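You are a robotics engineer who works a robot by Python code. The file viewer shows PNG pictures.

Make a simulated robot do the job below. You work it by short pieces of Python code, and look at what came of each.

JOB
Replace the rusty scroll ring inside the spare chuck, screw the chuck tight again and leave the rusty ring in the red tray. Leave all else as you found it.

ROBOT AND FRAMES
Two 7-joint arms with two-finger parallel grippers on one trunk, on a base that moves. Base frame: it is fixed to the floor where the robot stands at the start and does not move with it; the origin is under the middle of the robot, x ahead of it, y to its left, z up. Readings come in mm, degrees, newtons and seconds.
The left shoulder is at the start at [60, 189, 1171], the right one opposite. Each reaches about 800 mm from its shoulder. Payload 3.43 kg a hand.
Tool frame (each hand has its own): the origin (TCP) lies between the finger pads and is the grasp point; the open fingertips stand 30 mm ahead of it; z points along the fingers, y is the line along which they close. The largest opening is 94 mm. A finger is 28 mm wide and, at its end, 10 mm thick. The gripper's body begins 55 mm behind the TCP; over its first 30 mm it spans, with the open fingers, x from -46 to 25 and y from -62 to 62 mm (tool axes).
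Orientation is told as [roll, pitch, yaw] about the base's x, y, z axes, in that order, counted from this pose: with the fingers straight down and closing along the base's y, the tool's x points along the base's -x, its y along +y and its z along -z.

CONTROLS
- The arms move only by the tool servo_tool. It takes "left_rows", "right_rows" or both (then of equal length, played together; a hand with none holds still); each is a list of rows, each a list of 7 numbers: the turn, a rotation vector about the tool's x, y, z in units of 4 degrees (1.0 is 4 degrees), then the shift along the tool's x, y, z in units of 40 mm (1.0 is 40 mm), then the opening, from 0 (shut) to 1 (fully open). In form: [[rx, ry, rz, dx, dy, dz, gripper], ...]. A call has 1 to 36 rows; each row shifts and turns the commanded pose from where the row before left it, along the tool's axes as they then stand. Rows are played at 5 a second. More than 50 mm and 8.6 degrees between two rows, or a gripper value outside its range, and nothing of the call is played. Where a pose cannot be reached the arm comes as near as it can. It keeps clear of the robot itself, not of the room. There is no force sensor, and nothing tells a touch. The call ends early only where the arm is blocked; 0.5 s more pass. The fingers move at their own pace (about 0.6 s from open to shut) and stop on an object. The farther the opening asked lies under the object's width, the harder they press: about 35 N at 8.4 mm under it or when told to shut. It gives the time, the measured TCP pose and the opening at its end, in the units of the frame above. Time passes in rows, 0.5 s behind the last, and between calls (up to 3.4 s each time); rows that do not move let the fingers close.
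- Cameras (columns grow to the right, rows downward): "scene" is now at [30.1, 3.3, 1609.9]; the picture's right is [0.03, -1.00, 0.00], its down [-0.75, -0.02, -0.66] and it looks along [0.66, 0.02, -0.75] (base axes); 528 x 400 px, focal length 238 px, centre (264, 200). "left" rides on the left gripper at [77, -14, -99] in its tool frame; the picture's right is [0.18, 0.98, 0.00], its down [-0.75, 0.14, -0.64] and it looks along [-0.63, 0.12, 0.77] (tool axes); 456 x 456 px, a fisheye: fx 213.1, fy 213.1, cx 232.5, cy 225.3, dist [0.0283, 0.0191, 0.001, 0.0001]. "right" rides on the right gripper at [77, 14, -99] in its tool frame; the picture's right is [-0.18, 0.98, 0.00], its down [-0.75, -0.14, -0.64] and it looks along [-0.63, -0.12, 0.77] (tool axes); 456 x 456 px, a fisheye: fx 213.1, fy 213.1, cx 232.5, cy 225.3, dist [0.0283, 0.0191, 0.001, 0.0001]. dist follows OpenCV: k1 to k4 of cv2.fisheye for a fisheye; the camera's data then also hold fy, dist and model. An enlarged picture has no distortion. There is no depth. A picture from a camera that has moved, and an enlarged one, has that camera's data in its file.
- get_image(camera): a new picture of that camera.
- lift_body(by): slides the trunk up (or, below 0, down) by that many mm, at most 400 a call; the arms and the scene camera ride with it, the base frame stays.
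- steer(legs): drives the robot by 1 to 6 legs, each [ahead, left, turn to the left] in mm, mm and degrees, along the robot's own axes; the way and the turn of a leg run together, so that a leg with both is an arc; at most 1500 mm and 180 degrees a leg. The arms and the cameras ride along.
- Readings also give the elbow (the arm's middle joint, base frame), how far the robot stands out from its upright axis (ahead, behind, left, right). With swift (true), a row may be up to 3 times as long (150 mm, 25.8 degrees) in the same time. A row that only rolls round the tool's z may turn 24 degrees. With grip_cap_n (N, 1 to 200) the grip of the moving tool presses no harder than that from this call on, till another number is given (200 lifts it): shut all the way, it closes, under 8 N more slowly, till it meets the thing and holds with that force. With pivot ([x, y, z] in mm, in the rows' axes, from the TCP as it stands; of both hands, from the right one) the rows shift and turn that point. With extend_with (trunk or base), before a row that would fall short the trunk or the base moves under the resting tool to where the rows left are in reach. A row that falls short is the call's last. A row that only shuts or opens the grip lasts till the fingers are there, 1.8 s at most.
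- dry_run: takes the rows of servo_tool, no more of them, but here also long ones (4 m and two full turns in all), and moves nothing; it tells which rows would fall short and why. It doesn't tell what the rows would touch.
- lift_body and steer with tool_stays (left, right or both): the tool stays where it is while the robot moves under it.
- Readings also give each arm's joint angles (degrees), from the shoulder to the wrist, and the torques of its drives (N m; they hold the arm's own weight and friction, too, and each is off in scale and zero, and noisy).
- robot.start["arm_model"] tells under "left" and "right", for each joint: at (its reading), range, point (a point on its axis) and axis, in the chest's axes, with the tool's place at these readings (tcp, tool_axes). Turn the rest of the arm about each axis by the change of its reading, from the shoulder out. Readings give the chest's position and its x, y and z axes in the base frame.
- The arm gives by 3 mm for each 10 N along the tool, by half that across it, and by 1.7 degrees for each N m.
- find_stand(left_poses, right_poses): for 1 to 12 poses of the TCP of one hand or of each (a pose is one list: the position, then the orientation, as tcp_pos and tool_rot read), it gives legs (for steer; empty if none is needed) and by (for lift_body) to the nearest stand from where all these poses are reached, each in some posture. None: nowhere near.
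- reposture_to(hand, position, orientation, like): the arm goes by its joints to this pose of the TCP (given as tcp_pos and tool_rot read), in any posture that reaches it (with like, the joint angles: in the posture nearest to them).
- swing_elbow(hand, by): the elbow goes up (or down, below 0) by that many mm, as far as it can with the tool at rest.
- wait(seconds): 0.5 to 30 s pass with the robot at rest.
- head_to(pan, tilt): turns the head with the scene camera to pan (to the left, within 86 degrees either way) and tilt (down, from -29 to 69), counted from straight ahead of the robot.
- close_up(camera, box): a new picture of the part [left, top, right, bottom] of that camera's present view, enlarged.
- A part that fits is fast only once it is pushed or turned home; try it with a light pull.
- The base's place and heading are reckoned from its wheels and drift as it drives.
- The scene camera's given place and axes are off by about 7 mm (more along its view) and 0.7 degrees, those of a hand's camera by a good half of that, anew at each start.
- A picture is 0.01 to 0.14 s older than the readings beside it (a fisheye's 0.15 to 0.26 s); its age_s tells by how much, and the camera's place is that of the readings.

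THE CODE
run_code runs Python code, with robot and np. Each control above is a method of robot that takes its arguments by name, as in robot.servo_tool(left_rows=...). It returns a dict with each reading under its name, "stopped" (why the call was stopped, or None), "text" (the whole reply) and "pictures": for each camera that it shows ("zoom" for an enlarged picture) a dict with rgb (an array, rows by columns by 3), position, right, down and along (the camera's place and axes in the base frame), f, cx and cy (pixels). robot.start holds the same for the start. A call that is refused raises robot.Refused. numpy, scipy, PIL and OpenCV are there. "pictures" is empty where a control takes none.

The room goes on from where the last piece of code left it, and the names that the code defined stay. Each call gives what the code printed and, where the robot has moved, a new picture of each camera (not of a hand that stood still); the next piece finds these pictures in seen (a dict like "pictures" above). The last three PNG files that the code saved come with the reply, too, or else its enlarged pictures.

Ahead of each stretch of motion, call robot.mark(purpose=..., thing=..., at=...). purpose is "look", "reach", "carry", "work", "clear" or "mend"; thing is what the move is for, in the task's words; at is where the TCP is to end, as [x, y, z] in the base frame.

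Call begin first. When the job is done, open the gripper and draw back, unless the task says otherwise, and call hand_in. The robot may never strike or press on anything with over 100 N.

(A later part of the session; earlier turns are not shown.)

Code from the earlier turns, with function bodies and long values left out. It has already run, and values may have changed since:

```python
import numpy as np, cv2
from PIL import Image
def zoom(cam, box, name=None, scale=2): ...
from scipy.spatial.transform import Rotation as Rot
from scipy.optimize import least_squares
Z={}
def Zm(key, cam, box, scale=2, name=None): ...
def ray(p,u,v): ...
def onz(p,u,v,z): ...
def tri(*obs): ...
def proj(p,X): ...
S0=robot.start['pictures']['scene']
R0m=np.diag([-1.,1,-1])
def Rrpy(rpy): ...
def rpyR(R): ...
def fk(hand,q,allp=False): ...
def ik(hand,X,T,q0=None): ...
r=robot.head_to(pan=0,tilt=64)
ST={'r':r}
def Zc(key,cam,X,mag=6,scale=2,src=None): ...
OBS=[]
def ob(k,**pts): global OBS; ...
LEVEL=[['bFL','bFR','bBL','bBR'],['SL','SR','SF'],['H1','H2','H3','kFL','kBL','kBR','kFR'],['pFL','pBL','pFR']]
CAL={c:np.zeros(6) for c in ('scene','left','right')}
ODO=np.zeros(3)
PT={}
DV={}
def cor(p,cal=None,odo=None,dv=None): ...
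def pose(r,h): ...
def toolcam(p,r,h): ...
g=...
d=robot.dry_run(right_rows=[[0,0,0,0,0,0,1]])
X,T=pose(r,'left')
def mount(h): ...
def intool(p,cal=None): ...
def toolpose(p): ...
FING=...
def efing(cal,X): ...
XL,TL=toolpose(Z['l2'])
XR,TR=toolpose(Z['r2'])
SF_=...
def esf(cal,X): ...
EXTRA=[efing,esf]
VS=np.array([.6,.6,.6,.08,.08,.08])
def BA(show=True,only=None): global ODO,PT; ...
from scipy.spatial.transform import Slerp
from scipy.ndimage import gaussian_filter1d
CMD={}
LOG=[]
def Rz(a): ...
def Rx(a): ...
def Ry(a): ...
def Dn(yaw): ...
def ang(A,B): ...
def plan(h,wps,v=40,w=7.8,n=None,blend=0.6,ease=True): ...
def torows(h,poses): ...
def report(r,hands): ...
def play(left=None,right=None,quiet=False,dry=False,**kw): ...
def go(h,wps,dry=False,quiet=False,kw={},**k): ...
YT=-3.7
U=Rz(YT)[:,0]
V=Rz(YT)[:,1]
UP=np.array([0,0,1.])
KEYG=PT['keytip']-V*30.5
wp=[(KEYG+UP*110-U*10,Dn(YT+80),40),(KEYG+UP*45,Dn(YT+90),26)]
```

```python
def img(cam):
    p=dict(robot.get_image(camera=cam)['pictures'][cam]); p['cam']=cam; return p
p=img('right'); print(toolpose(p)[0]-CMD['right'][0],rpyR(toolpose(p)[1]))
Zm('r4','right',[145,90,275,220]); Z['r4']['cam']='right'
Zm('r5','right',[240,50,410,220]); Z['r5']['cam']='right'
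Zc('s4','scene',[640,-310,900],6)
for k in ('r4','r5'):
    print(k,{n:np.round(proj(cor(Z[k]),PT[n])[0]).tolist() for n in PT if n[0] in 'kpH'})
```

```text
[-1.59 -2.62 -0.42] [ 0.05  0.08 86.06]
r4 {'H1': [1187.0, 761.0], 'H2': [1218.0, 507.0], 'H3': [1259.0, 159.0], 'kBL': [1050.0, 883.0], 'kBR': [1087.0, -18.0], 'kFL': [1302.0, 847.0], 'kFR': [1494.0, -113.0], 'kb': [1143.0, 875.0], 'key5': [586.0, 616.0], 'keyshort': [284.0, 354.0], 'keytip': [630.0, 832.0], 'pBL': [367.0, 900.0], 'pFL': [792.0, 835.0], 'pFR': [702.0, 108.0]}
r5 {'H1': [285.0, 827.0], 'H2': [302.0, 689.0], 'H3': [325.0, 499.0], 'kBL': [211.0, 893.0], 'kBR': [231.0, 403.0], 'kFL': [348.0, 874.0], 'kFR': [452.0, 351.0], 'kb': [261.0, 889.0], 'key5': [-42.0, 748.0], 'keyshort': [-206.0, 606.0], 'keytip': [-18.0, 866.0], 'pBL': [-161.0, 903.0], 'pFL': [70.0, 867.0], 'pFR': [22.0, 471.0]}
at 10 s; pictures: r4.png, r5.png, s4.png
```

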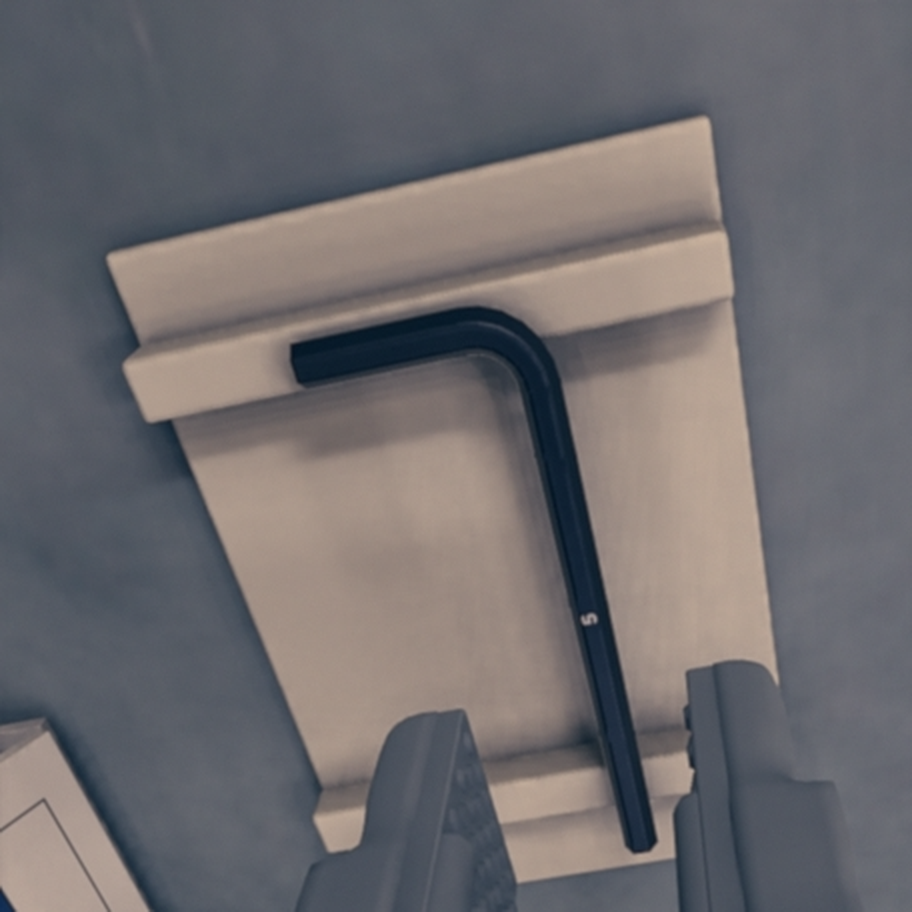

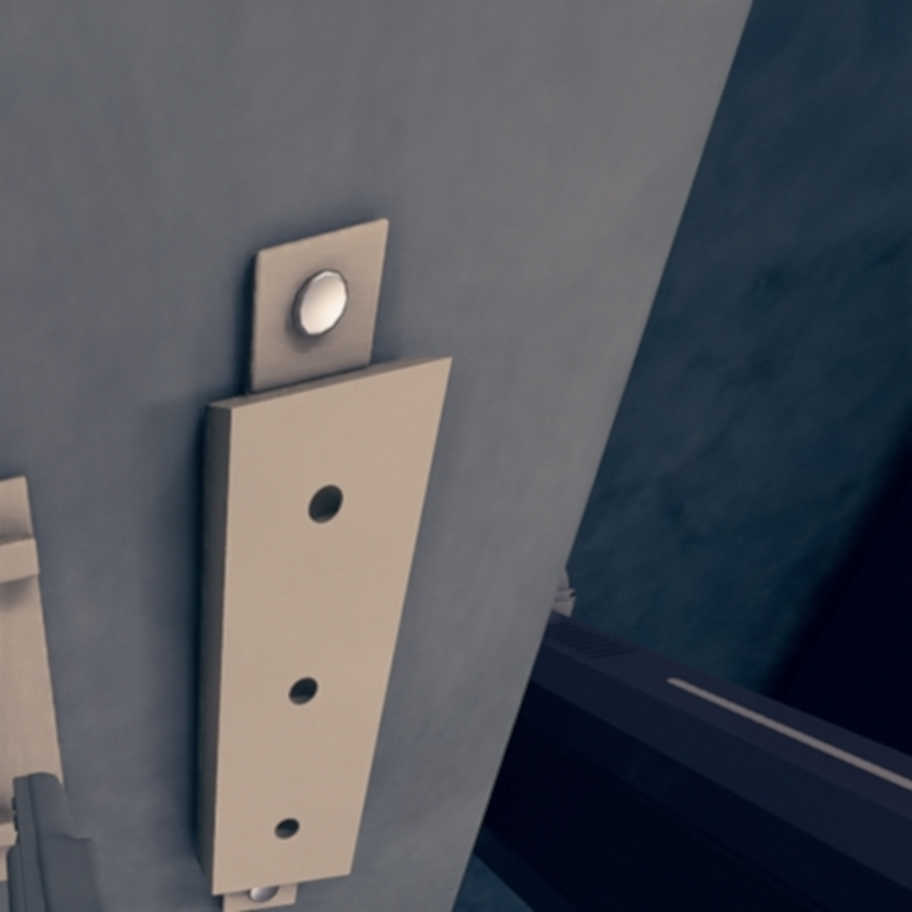

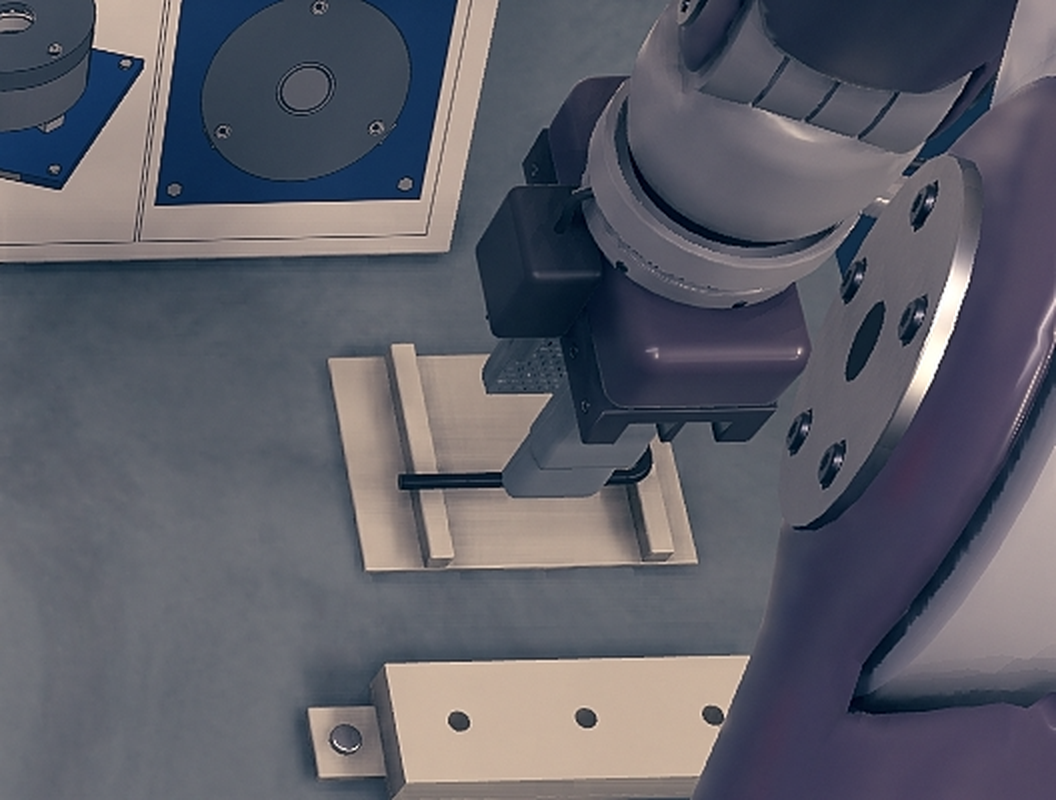

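```python
ob('r4',key5=(589,619),pFR=(709,116),keyshort=(295,365))
ob('r5',H1=(287,828),H2=(303.5,690.5),H3=(325.5,503.5),kBL=(213,894),kBR=(231,407),kFL=(351,874),kFR=(451,358))
BA(only=['H1','H2','H3','SL','SR','SF','keytip','key5','keyshort','pFR'])
q=cor(Z['r4'],dv=DV['r4']); zk=PT['pFR'][2]+10.5
for n,uv in dict(tip=(642,846),a=(546,405),b=(571,520),short=(295,365),c=(440,336)).items(): print(n,onz(q,*uv,zk))
print('rail',onz(q,734,294,zk-2.5),onz(q,148,422,zk-2.5),onz(q,314,822,zk-2.5))
def acttool(k):
    q=cor(Z[k],dv=DV.get(k)); m=intool(Z[k]); Rc=np.stack([q['right'],q['down'],q['along']],1); Rm=np.stack([m['right'],m['down'],m['along']],1); T=Rc@Rm.T; return q['position']-T@m['position'],T
X,T=acttool('r4'); print(X,rpyR(T),CMD['right'][0])
```

```text
scene [  1.47  -5.46 -21.01   0.34  -0.22   0.01] sd [1.67 1.82 0.95 0.15 0.13 0.08]
left [ 2.22  2.92 10.37 -0.11 -0.08 -0.41] sd [0.3  0.34 0.35 0.12 0.1  0.08]
right [ 2.96 -2.31 -7.33  0.26  0.    0.15] sd [0.36 0.36 0.47 0.11 0.11 0.09]
H1 [ 552.67 -277.98  878.49] [0.57 0.55 0.77]
H2 [ 550.04 -317.89  878.48] [0.59 0.59 0.77]
H3 [ 547.53 -357.85  878.47] [0.62 0.61 0.77]
SF [683.26  34.28 973.27] [0.59 0.52 0.66]
SL [603.01  87.88 973.27] [0.56 0.52 0.65]
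SR [596.88  -8.68 973.28] [0.51 0.49 0.65]
key5 [ 636.33 -323.12  875.7 ] [0.6  0.59 0.87]
keyshort [ 664.03 -365.03  873.01] [0.63 0.62 0.89]
keytip [ 639.88 -281.67  871.29] [0.66 0.71 1.  ]
pFR [ 606.62 -376.34  860.89] [0.62 0.62 0.88]
l0 rms 0.9 worst SR 1.2 dv [ 0.25  0.29 -0.15  0.01 -0.03 -0.02]
l1 rms 1.0 worst pFR 1.6 dv [ 0.25  0.29 -0.15  0.01 -0.03 -0.02]
l2 rms 0.8 worst kb 1.5 dv [-0.02 -0.21 -0.16 -0.01  0.03  0.03]
r0 rms 0.3 worst bFR 0.4 dv [-0.16  0.25 -0.14 -0.05 -0.01  0.01]
r1 rms 0.8 worst kFL 1.3 dv [-0.16  0.25 -0.14 -0.05 -0.01  0.01]
r2 rms 1.1 worst bBR 1.5 dv [ 0.17 -0.15  0.67  0.04  0.04 -0.  ]
r3 rms 0.6 worst pBL 1.0 dv [ 0.17 -0.15  0.67  0.04  0.04 -0.  ]
r4 rms 0.4 worst key5 0.5 dv [-0.11  0.04 -0.19  0.02 -0.04  0.05]
r5 rms 0.8 worst kFL 1.7 dv [-0.11  0.04 -0.19  0.02 -0.04  0.05]
s0 rms 0.8 worst bBR 1.3 dv [ 0.08  0.28  0.07 -0.06  0.02 -0.02]
s2 rms 0.6 worst bFL 1.1 dv [-0.05  0.08 -0.1  -0.02 -0.02 -0.  ]
s3 rms 0.8 worst kb 1.5 dv [-0.05  0.08 -0.1  -0.02 -0.02 -0.  ]
tip [ 639.28 -279.42  871.39]
a [ 634.44 -351.73  871.39]
b [ 635.49 -336.1   871.39]
short [ 664.51 -364.71  871.39]
c [ 645.13 -363.23  871.39]
rail [ 607.7  -357.93  868.89] [ 687.5  -362.59  868.89] [ 692.13 -296.58  868.89]
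[ 637.02 -315.65  938.83] [ 0.05  0.09 86.  ] [ 638.45 -312.86  939.1 ]
at 10 s; pictures: none, as the robot has not moved
```

```python
KEYPICK=CMD['right'][0]+np.array([0.0,3.2,-44.8]); KEYT=Dn(YT+90.15)
def hold(h,g,n=1,**kw):
    X,T,_=CMD[h]; return play(**{h:[(X,T,g)]*n},**kw)
r=go('right',[(KEYPICK+UP*8,KEYT,20,25),(KEYPICK,KEYT,18,12)])
Zc('r6','right',KEYPICK-UP*22-V*20,2.5)
```

```text
right t 11.2 pos [ 637.8 -312.9  894.3] err [-0.65 -3.24 -0.  ] rot err [ 0.    0.   -0.45] w 18.1 
   q [21.9, 57.4, 23.2, 87.2, 0.3, 12.1, -113.5] tq [-0.37, -15.1, -6.78, -1.47, 0.05, -0.08, -0.01] chest z 1278.3
at 11 s; pictures: scene, right, r6.png
```

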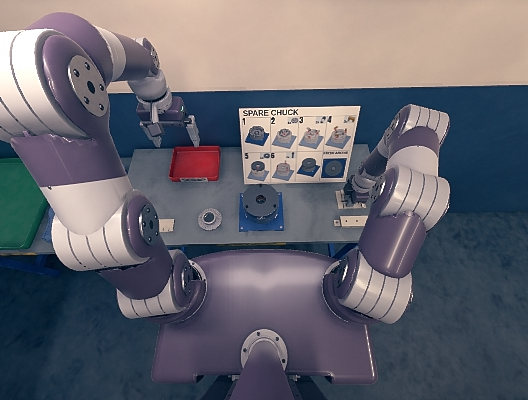

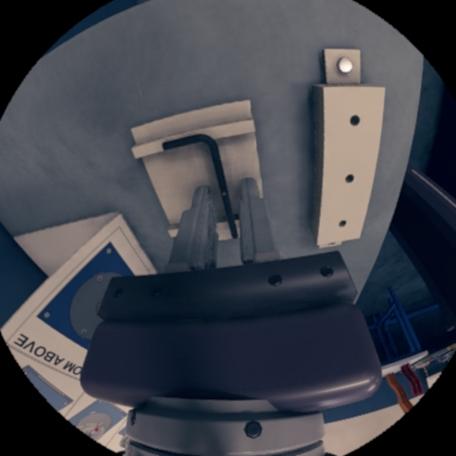

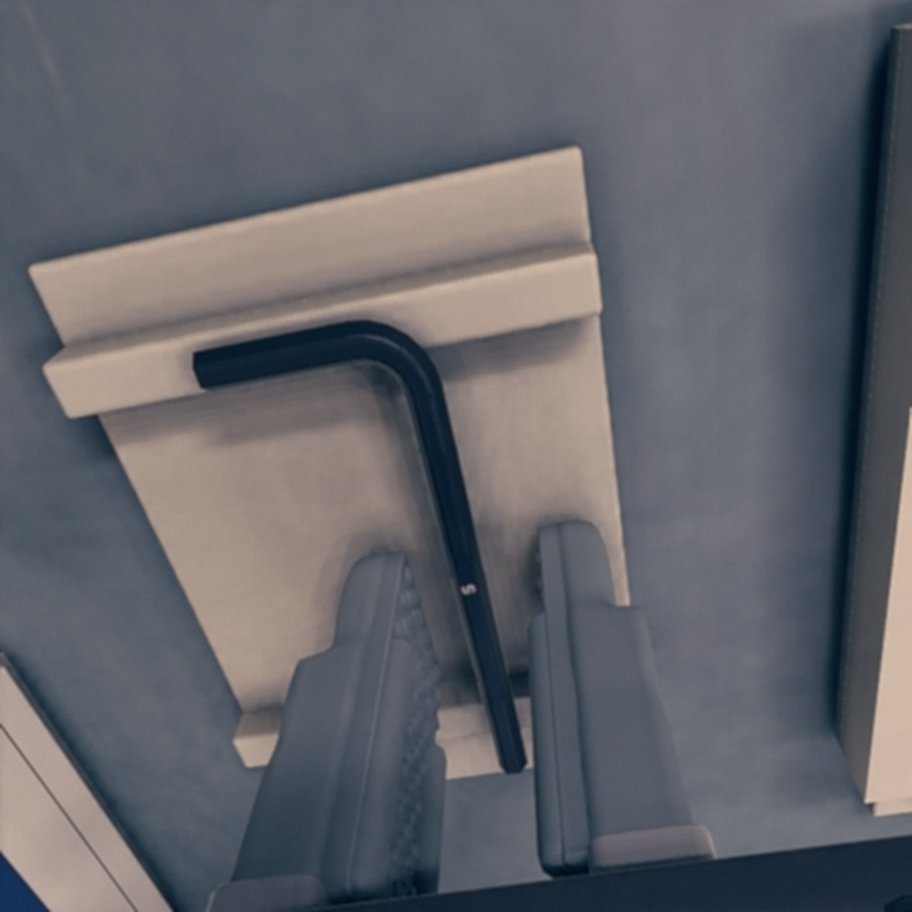

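```python
q=intool(Z['r6'])
for n,uv in dict(tip=(513,765),a=(425,395),five=(468,589),short=(198,371),c=(330,343)).items(): print(n,onz(q,*uv,22 if n!='five' else 19.5))
print(toolpose(Z['r6'])[0]-CMD['right'][0],rpyR(toolpose(Z['r6'])[1]))
HC=np.array([590,37,1075.])           # key's corner at the hand-over
TRh=Rz(YT)@Rx(45)@R0m; TLh=Rz(YT)@Rx(-45)@R0m
XRh=HC-TRh@[50,0,22]; XLh=HC-TLh@[9,0,17]
XLpre=XLh-TLh[:,2]*45
pr=plan('right',[(KEYPICK+UP*50,None,0,25),(KEYPICK+UP*170+V*60-U*10,Rz(YT)@Rx(12)@Rz(65)@R0m,0),(XRh,TRh,0)])
pl=plan('left',[(XLpre,TLh,22)],n=len(pr))
print(len(pr)); play(left=pl,right=pr,dry=True)
ch=np.array(ST['r']['chest position']); CA=np.array(ST['r']['chest axes'])
for h,X,T in (('right',XRh,TRh),('left',XLh,TLh)): print(ik(h,CA@(X-ch),CA@T))
```

```text
tip [-31.91  -0.91  22.  ]
a [41.65 -0.54 22.  ]
five [10.45 -0.83 19.5 ]
short [ 50.82 -31.16  22.  ]
c [ 51.01 -11.72  22.  ]
[-2.33 -2.48  0.85] [ 0.03  0.11 86.05]
17
dry 17 every row is in reach
(array([ -6.94,  17.95,  44.23,  95.6 ,  73.8 ,  47.09, -59.13]), np.float64(0.0003207260703786825))
(array([ -3.99,   9.11,  51.81, 102.95,  79.42,  45.77, -67.36]), np.float64(0.0003532282992121873))
at 11 s; pictures: scene
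```

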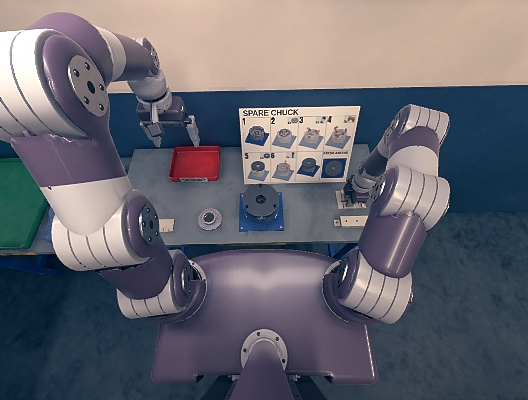

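```python
r=hold('right',0)
print(r['right_gripper_width'])
assert 1.5<r['right_gripper_width']<7
robot.mark(purpose='carry',thing='hex key, to the left hand',at=XRh.tolist())
pr=plan('right',[(KEYPICK+UP*50,None,0,25),(KEYPICK+UP*170+V*60-U*10,Rz(YT)@Rx(12)@Rz(65)@R0m,0),(XRh,TRh,0)])
pl=plan('left',[(XLpre,TLh,22)],n=len(pr))
r=play(left=pl,right=pr)
Zc('r7','right',HC,2.5); Zc('l7','left',HC,2.5); Zc('s7','scene',HC,6)
```

```text
right t 11.7 pos [ 637.7 -313.2  894.3] err [-0.75 -3.54 -0.  ] rot err [ 0.1  -0.01 -0.35] w 4.6 
   q [22.0, 57.5, 23.1, 87.2, 0.3, 12.2, -113.5] tq [-0.07, -14.61, -7.25, -1.75, -0.07, -0.04, 0.02] chest z 1278.3
4.6
left t 16.4 pos [ 599.7   79.8 1121.3] err [-2.11 -0.37  2.46] rot err [0.11 0.09 0.1 ] w 21.9 
   q [2.0, 15.6, 30.4, 118.9, 75.0, 47.1, -69.2] tq [-0.1, -6.87, -7.98, -2.12, 0.06, 0.91, 0.03] chest z 1279.9
right t 16.4 pos [ 639.4   17.4 1089.4] err [ 0.51 -0.85 -1.16] rot err [-0.1   0.01 -0.  ] w 4.6 
   q [-6.5, 29.1, 24.9, 108.8, 77.9, 46.0, -65.8] tq [-0.11, -11.67, -7.15, -2.13, 0.31, 0.82, -0.03] chest z 1279.9
at 16 s; pictures: scene, right, left, r7.png, l7.png, s7.png
```

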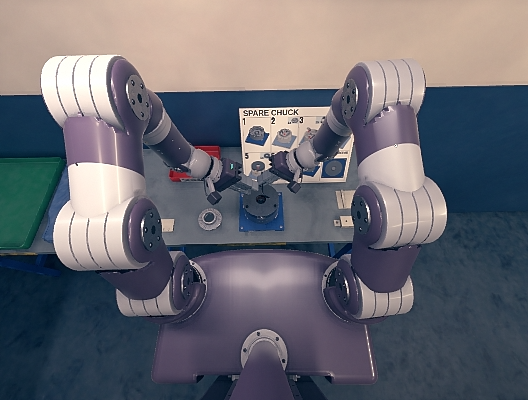

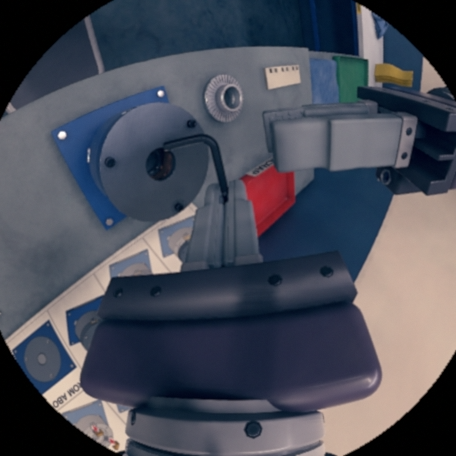

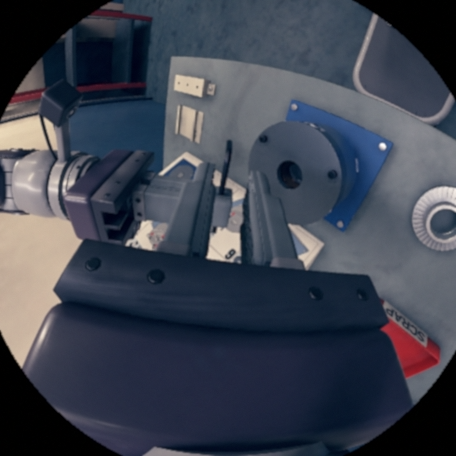

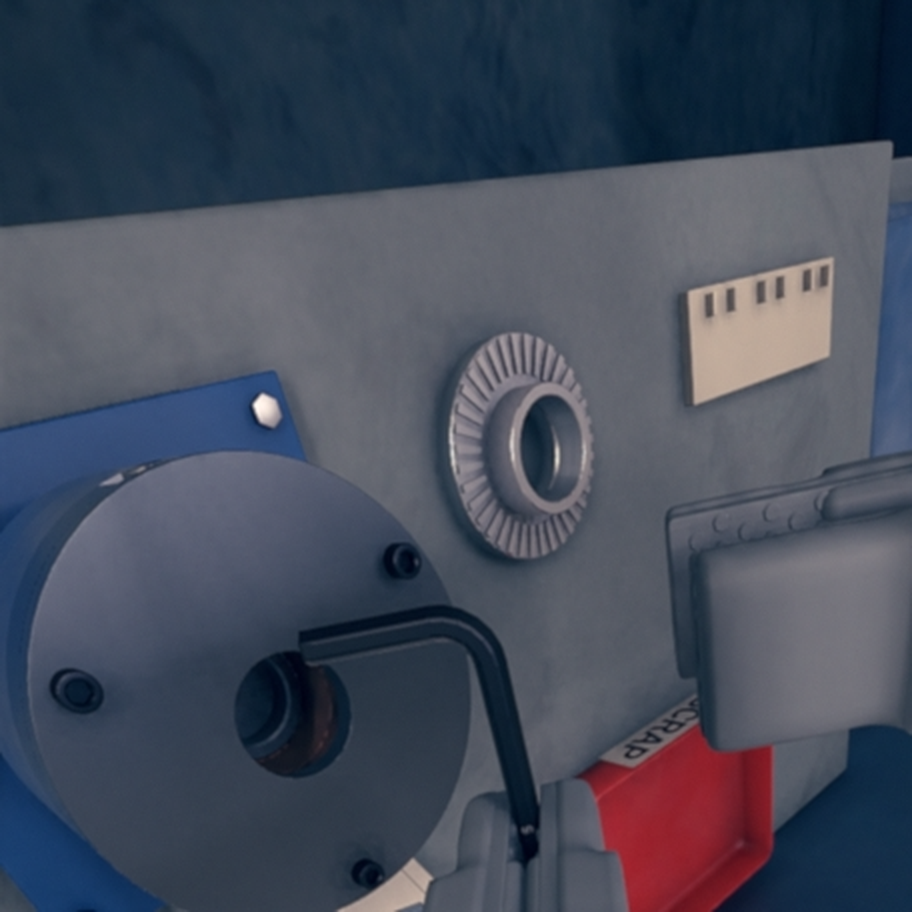

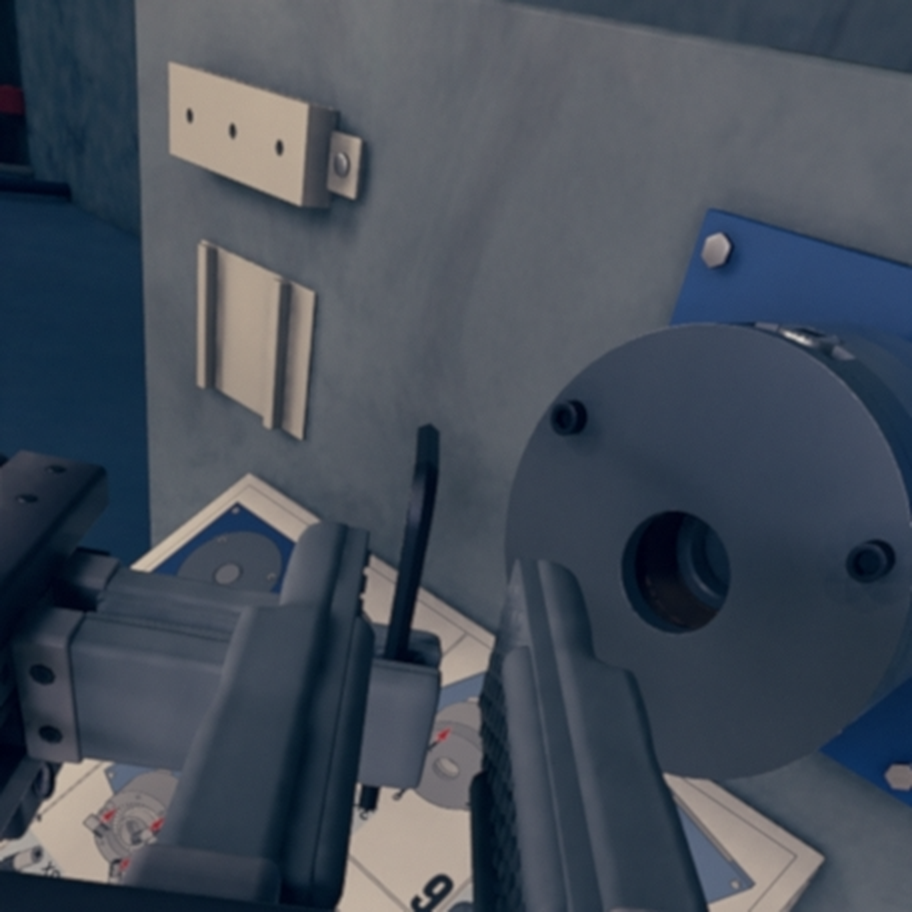

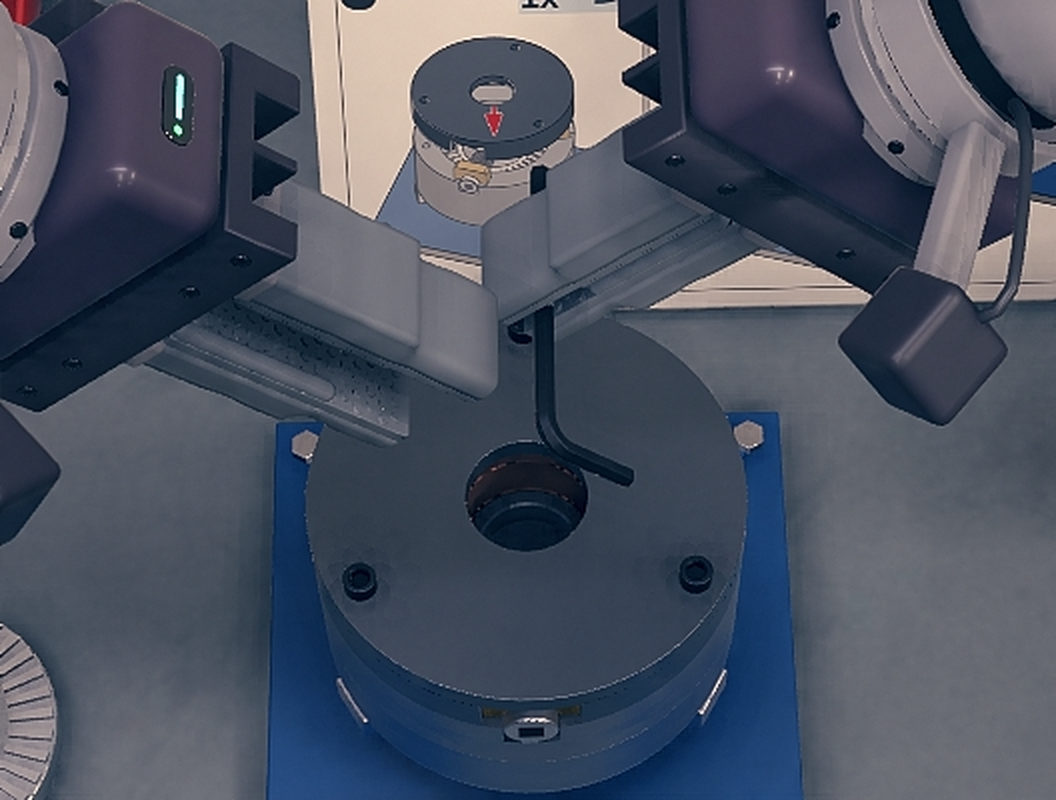

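```python
ob('r7',bFL=(266.5,410),SL=(404,561),SR=(75,690),SF=(369,875),kt7=(303,649))
ob('l7',bFR=(716,250),SR=(567,417),SL=(871,561),H1=(279.5,147.5),H2=(232.5,131),H3=(190,115.5),kFR=(168,62),kBR=(170,152),kBL=(302,205),pFL=(316,291),pBL=(304,439),kt7=(428,436),bBL=(901,777))
ob('s7',SL=(359,578),SR=(695.5,570),bBR=(748.5,434.5),kt7=(630,477))
BA(only=['SL','SR','SF','kt7','H1','H2','H3'])
for k in ('r7','l7'):
    X,T=acttool(k); h=Z[k]['cam']; print(h,X-CMD[h][0],X-pose(r,h)[0],np.degrees(Rot.from_matrix(T@CMD[h][1].T).as_rotvec()),'tip in tool',T.T@(PT['kt7']-X))
def ortho(p,C,half=10,res=600,ex=None,ey=None,gain=True,grid=None):
    """view on the plane through C; up in the picture is ex, left is ey"""
    ex=np.array([1.,0,0]) if ex is None else np.array(ex); ey=np.array([0,1.,0]) if ey is None else np.array(ey)
    a=(res/2-0.5-np.arange(res))/res*2*half; P=np.array(C)+a[:,None,None]*ex+a[None,:,None]*ey
    uv=(proj(p,P.reshape(-1,3))/p.get('scale',1)-0.5).reshape(res,res,2).astype(np.float32)
    im=cv2.remap(p['rgb'],uv[...,0],uv[...,1],cv2.INTER_CUBIC)
    if gain:
        lo,hi=np.percentile(im,0.5),np.percentile(im,gain if gain is not True else 99.5); im=(np.clip((im.astype(float)-lo)/(hi-lo+1e-6),0,1)**0.7*255).astype(np.uint8)
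    im=np.ascontiguousarray(im)
    if grid:
        for t in np.arange(-int(half/grid)*grid,half,grid):
            for s_ in np.arange(-int(half/grid)*grid,half,grid):
                c=(int(round(res/2-s_*res/2/half)),int(round(res/2-t*res/2/half))); cv2.circle(im,c,3 if t==0 and s_==0 else 1,(255,255,0),-1)
    return im
def avgzoom(cam,X,mag=6,n=4):
    p0=img(cam); u,v=proj(cor(p0),np.array(X,float))[0]; H,W=p0['rgb'].shape[:2]; w,h=W/mag/2,H/mag/2
    u=min(max(u,w),W-w); v=min(max(v,h),H-h)
    ps=[zoom(cam,[u-w,v-h,u+w,v+h]) for i in range(n)]; p=dict(ps[0]); p['rgb']=np.mean([a['rgb'] for a in ps],0).round().astype(np.uint8); p['cam']=cam; p['scale']=2; return p
rows=[]
for cam,k in (('left','l7'),('right','r7'),('scene','s7')):
    rows.append(np.hstack([ortho(cor(avgzoom(cam,PT[n]),dv=DV[k]),PT[n],8,400,grid=2) for n in ('SL','SF','SR')]))
Image.fromarray(np.vstack(rows)).save('a.png')
```

```text
scene [  0.84  -6.25 -21.13   0.28  -0.18  -0.01] sd [1.51 1.62 0.91 0.13 0.12 0.07]
left [ 2.12  2.9  10.23 -0.12 -0.05 -0.37] sd [0.27 0.26 0.34 0.09 0.09 0.07]
right [ 2.79 -2.17 -7.46  0.27  0.05  0.14] sd [0.33 0.33 0.43 0.1  0.1  0.08]
H1 [ 552.58 -277.66  878.8 ] [0.51 0.53 0.72]
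H2 [ 549.98 -317.59  878.8 ] [0.53 0.57 0.73]
H3 [ 547.47 -357.55  878.79] [0.56 0.6  0.73]
SF [683.03  34.64 973.91] [0.49 0.43 0.58]
SL [602.78  88.22 973.9 ] [0.41 0.4  0.58]
SR [596.61  -8.33 973.92] [0.39 0.39 0.57]
kt7 [ 587.95   13.37 1055.24] [0.39 0.42 0.59]
l0 rms 1.0 worst SR 1.2 dv [ 0.22  0.5  -0.38  0.01 -0.05 -0.05]
l1 rms 1.1 worst kb 1.5 dv [ 0.22  0.5  -0.38  0.01 -0.05 -0.05]
l2 rms 0.8 worst kb 1.5 dv [-0.01 -0.17 -0.42  0.01  0.02 -0.  ]
l7 rms 1.0 worst pFL 1.8 dv [ 0.44 -0.29  0.08 -0.01  0.05  0.07]
r0 rms 0.5 worst bFL 0.5 dv [-0.18  0.31 -0.28 -0.06 -0.01  0.03]
r1 rms 0.8 worst kFL 1.3 dv [-0.18  0.31 -0.28 -0.06 -0.01  0.03]
r2 rms 1.2 worst bBR 1.7 dv [ 0.35 -0.06  0.32  0.05  0.04  0.  ]
r3 rms 0.7 worst pBL 1.1 dv [ 0.35 -0.06  0.32  0.05  0.04  0.  ]
r4 rms 0.4 worst key5 0.5 dv [ 0.06  0.29 -0.08  0.   -0.03  0.06]
r5 rms 0.8 worst kFL 1.8 dv [ 0.06  0.29 -0.08  0.   -0.03  0.06]
r7 rms 0.7 worst SR 0.9 dv [-1.34  0.76  0.35 -0.04 -0.03 -0.04]
s0 rms 0.8 worst bBR 1.3 dv [ 0.05  0.2   0.06 -0.03  0.   -0.02]
s2 rms 0.6 worst bFL 1.1 dv [-0.08  0.04 -0.09 -0.01 -0.03 -0.  ]
s3 rms 0.8 worst kb 1.6 dv [-0.08  0.04 -0.09 -0.01 -0.03 -0.  ]
s7 rms 1.0 worst kt7 1.6 dv [-0.23  0.01 -0.02 -0.01 -0.03 -0.01]
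right [ 0.27 -1.05  0.07] [-0.24 -0.2   1.23] [-0.08  0.19  0.06] tip in tool [ 50.76 -30.11  20.18]
left [-0.38  0.36  0.6 ] [ 1.73  0.73 -1.86] [0.04 0.25 0.05] tip in tool [ 8.9  -2.61 93.42]
at 16 s; pictures: a.png
```

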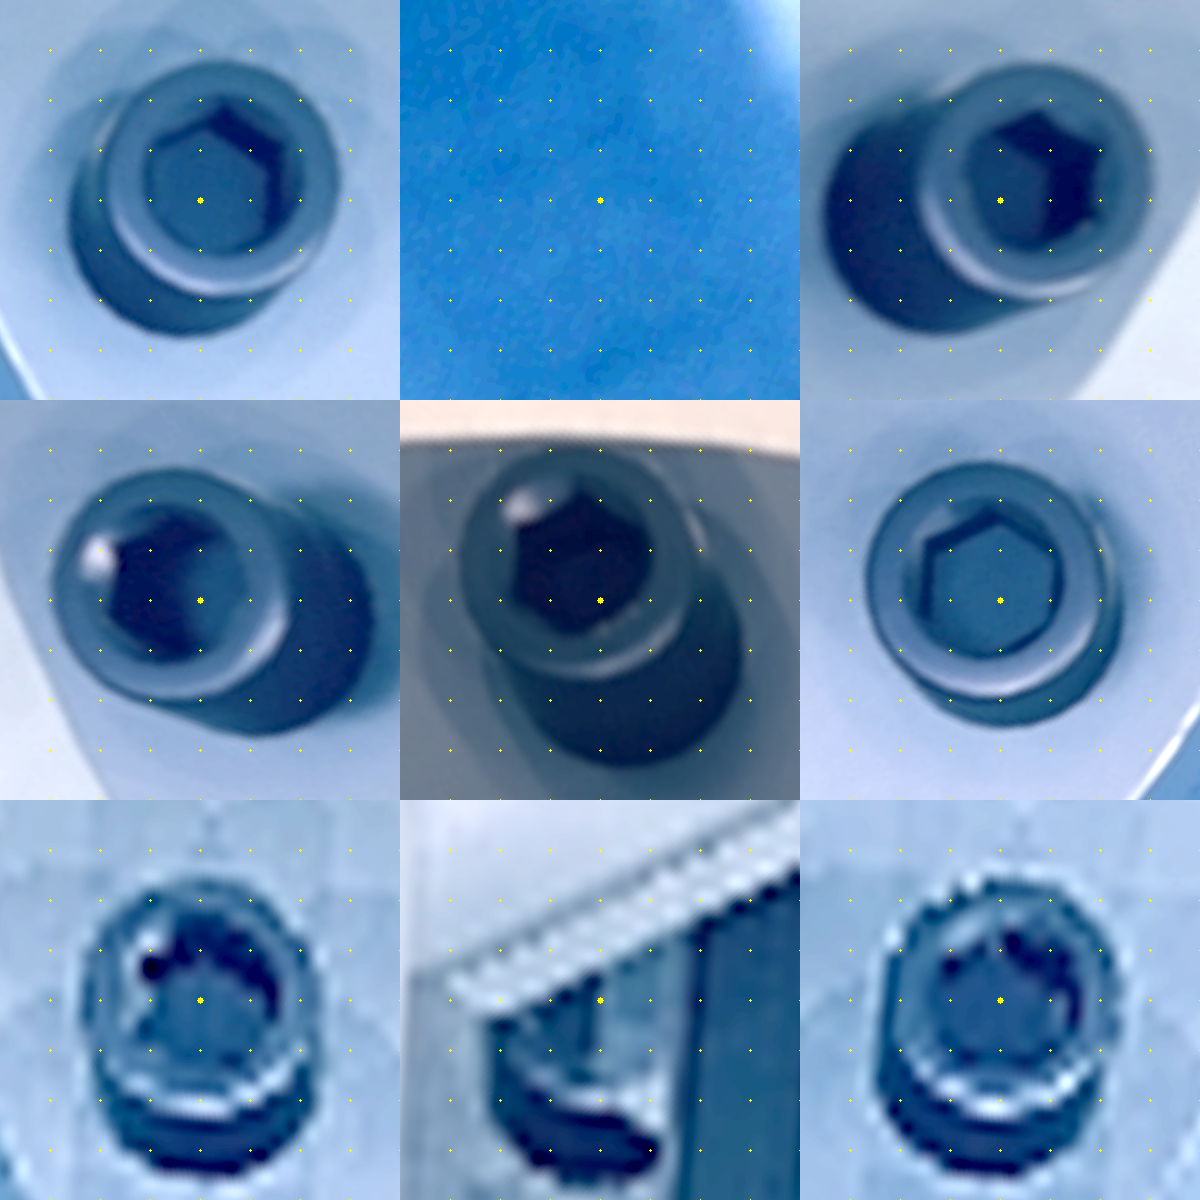

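```python
def ob3(k,n,P):
    ob(k,**{n:proj(cor(Z[k],dv=DV.get(k)),np.array(P))[0]})
old={n:PT[n].copy() for n in ('SL','SR','SF')}
OBS=[(k,'o'+n if n in old and k not in ('s0','s2','s7') else n,u,v) for k,n,u,v in OBS]
OBS=[o for o in OBS if o[1] not in ('oSL','oSR','oSF')]
for k,n,d in (('l7','SL',(.84,-.96)),('l7','SR',(.8,-1.48)),('r7','SL',(.64,1.12)),('r7','SF',(1.52,.88)),('r7','SR',(.84,.64)),('s7','SL',(.16,-.12)),('s7','SR',(.2,.12))):
    ob3(k,n,old[n]+[d[0],d[1],0])
BA(only=['SL','SR','SF','kt7','H1','H2','H3'])
q=intool(Z['l7'])
for uv in ((398,655),(408,590),(416,520)): print(onz(q,*uv,63))
print(onz(q,428,436,93.4))
X,T=acttool('r7'); XL_,TL_=acttool('l7'); q=intool(Z['r7'])
for uv in ((524,810),(507,735),(490,665)):
    P=onz(q,*uv,21.5); print(P, TL_.T@(X+T@P-XL_))
```

```text
scene [  0.86  -6.59 -21.19   0.26  -0.19   0.02] sd [1.57 1.7  0.92 0.14 0.12 0.07]
left [ 2.2   2.78 10.23 -0.17 -0.08 -0.39] sd [0.28 0.27 0.34 0.09 0.09 0.07]
right [ 2.74 -2.42 -7.6   0.18  0.06  0.16] sd [0.34 0.33 0.44 0.1  0.1  0.08]
H1 [ 552.82 -277.69  879.1 ] [0.52 0.54 0.74]
H2 [ 550.23 -317.6   879.09] [0.54 0.58 0.75]
H3 [ 547.73 -357.56  879.08] [0.57 0.62 0.75]
SF [682.91  34.53 975.78] [0.63 0.48 0.79]
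SL [602.79  87.94 975.78] [0.47 0.44 0.79]
SR [596.74  -8.23 975.78] [0.44 0.44 0.78]
kt7 [ 587.91   13.29 1055.16] [0.42 0.45 0.65]
l0 rms 1.3 worst bFR 1.4 dv [ 0.06  0.36 -0.39 -0.   -0.03 -0.03]
l1 rms 1.0 worst pFR 1.5 dv [ 0.06  0.36 -0.39 -0.   -0.03 -0.03]
l2 rms 0.8 worst kb 1.3 dv [ 0.02 -0.1  -0.16  0.03  0.01 -0.  ]
l7 rms 1.0 worst pFL 1.9 dv [ 0.62 -0.4  -0.13 -0.02  0.04  0.05]
r0 rms 0.6 worst bFR 0.6 dv [-0.05  0.21 -0.22 -0.04  0.    0.05]
r1 rms 0.8 worst kFL 1.3 dv [-0.05  0.21 -0.22 -0.04  0.    0.05]
r2 rms 0.6 worst bBR 1.0 dv [ 0.27 -0.4   0.29  0.04  0.04 -0.03]
r3 rms 0.7 worst pBL 1.2 dv [ 0.27 -0.4   0.29  0.04  0.04 -0.03]
r4 rms 0.4 worst key5 0.5 dv [-0.11  0.44 -0.14  0.   -0.04  0.05]
r5 rms 0.9 worst kFL 1.8 dv [-0.11  0.44 -0.14  0.   -0.04  0.05]
r7 rms 0.9 worst bFL 1.1 dv [-1.45  0.82  0.18 -0.04 -0.05 -0.01]
s0 rms 0.8 worst bFR 1.1 dv [ 0.01 -0.02 -0.07 -0.   -0.   -0.02]
s2 rms 0.5 worst SF 0.6 dv [-0.02 -0.2  -0.08  0.01 -0.03  0.01]
s3 rms 0.8 worst kb 1.8 dv [-0.02 -0.2  -0.08  0.01 -0.03  0.01]
s7 rms 0.9 worst kt7 1.6 dv [-0.22  0.05  0.03  0.02 -0.03 -0.  ]
[-27.99  -2.06  63.  ]
[-12.34  -2.45  63.  ]
[ 2.59 -3.35 63.  ]
[ 8.73 -2.6  93.4 ]
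[13.39 -0.33 21.5 ] [-28.56  -1.53  63.85]
[29.18 -0.13 21.5 ] [-12.77  -1.52  63.65]
[42.08 -0.16 21.5 ] [ 0.13 -1.51 63.68]
at 16 s; pictures: none, as the robot has not moved
```

```python
XLh2=CMD['left'][0]+TLh@[0,-2.2,46.5]
robot.mark(purpose='reach',thing='hex key, at its bend',at=XLh2.tolist())
p=plan('left',[(XLh2-TLh[:,2]*30,TLh,22,20),(XLh2,TLh,20,20)])
r=play(left=p+[(XLh2,TLh,0)])
Zc('r8','right',HC,3); Zc('l8','left',HC,3)
print(onz(cor(Z['s2']),520,160,859),onz(cor(Z['s4']),449,252,859))
```

```text
left t 18.1 pos [ 597.2   46.1 1088.5] err [-2.39  0.3   0.98] rot err [-0.01 -0.1  -0.2 ] w 4.5 
   q [-4.9, 19.2, 35.4, 114.7, 85.5, 44.8, -75.1] tq [-0.1, -7.24, -7.99, -2.22, 0.14, 0.85, 0.05] chest z 1279.9
[753.89  31.55 859.  ] [ 731.25 -324.3   859.  ]
at 18 s; pictures: scene, left, r8.png, l8.png
```

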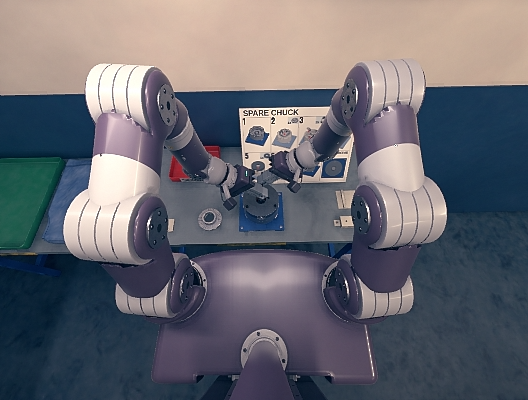

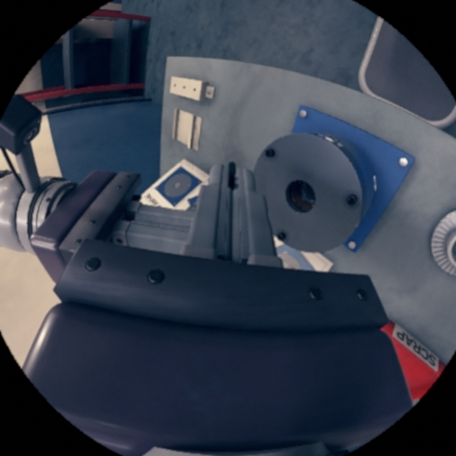

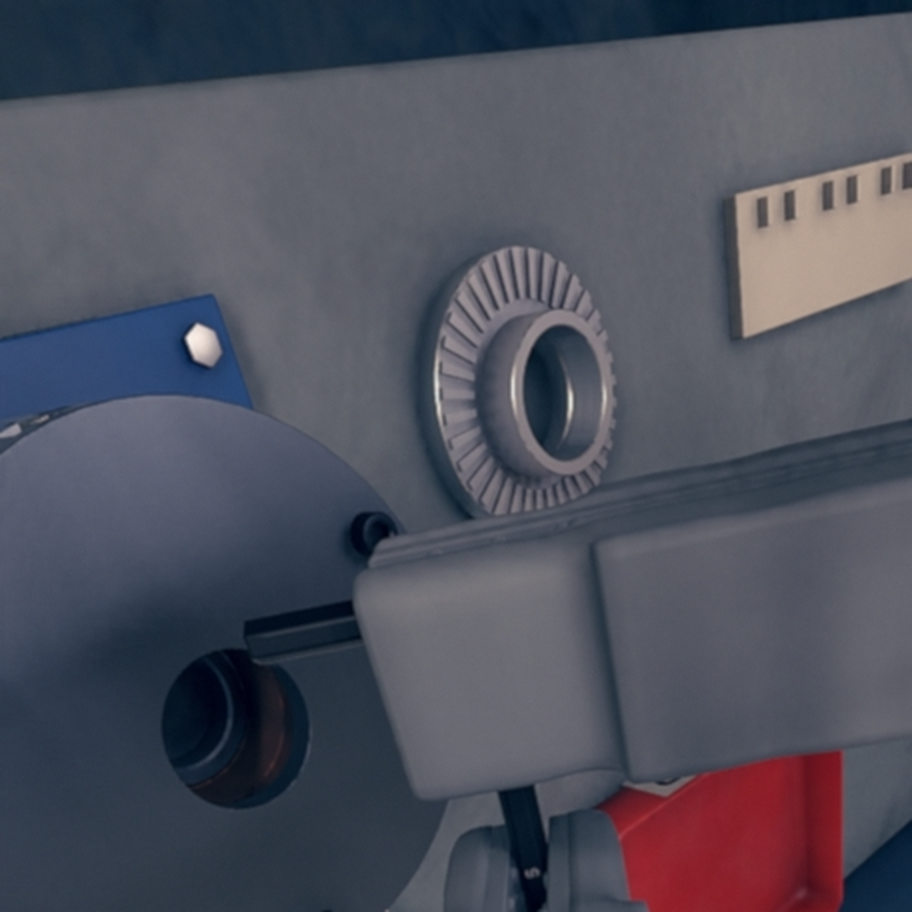

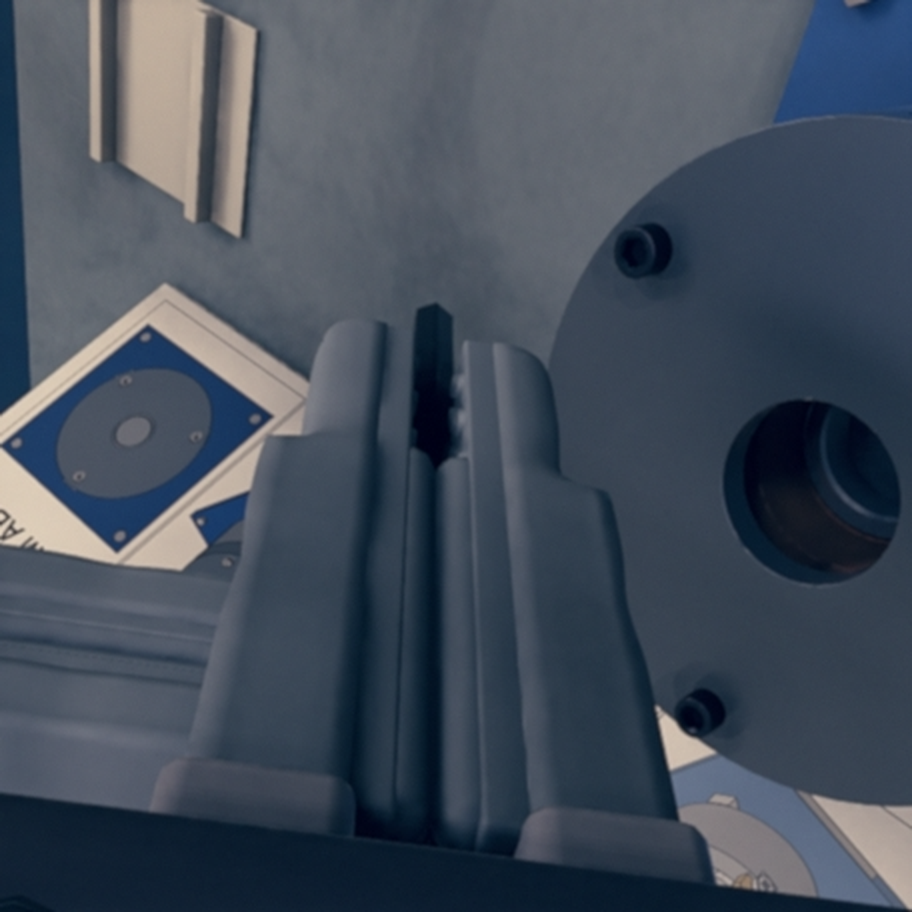

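```python
S0['cam']='scene'; S0['old']=True; sc=img('scene')
print('card top',tri((cor(S0),249,118),(cor(sc),239.5,107.5)))
KT=np.array([8.8,0,47.0])
HANDOVER=dict(R=tuple(CMD['right']),L=tuple(CMD['left']))
robot.mark(purpose='clear',thing='hex key (right hand lets go)',at=[620,-150,1065])
hold('right',22,quiet=True)
WR=np.array([620,-150,1065.])
pr=plan('right',[(XRh-TRh[:,2]*45,TRh,22,25),(WR,TRh,22)])
def keypose(tip,yaw): T=Dn(yaw); return np.array(tip)-T@KT,T
Xh,Th=keypose(PT['SR']+UP*10,YT-60)
pl=plan('left',[(XLh2+[0,10,-10],Rz(YT-25)@Rx(-20)@R0m,0),(Xh+UP*25,Th,0),(Xh,Th,0,15)])
pl=[tuple(CMD['left'])]*4+pl
if play(left=pl,right=pr,dry=True):
    robot.mark(purpose='carry',thing='hex key, to the front right screw',at=Xh.tolist())
    r=play(left=pl,right=pr)
    Zc('r9','right',PT['SR']+UP*8,6); Zc('l9','left',PT['SR']+UP*8,6)
```

```text
card top (array([ 906.37,   89.07, 1125.75]), array([3.32, 3.32]))
dry 17 every row is in reach
left t 23.2 pos [ 599.8  -15.9 1032.7] err [-0.84  0.22 -0.08] rot err [0. 0. 0.] w 4.5 
   q [-37.7, 36.4, 17.1, 105.0, 0.1, 21.4, -21.0] tq [0.0, -9.37, -8.4, -2.88, -0.02, 0.06, -0.08] chest z 1282.5
right t 23.2 pos [ 619.4 -149.4 1065.6] err [-0.6  0.6  0.6] rot err [-0.21 -0.09 -0.1 ] w 21.5 
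   q [21.4, 36.3, 22.7, 105.2, 55.3, 52.5, -72.0] tq [0.45, -12.06, -6.84, -1.85, 0.23, 0.87, -0.03] chest z 1282.5
at 23 s; pictures: scene, right, left, r9.png, l9.png
```

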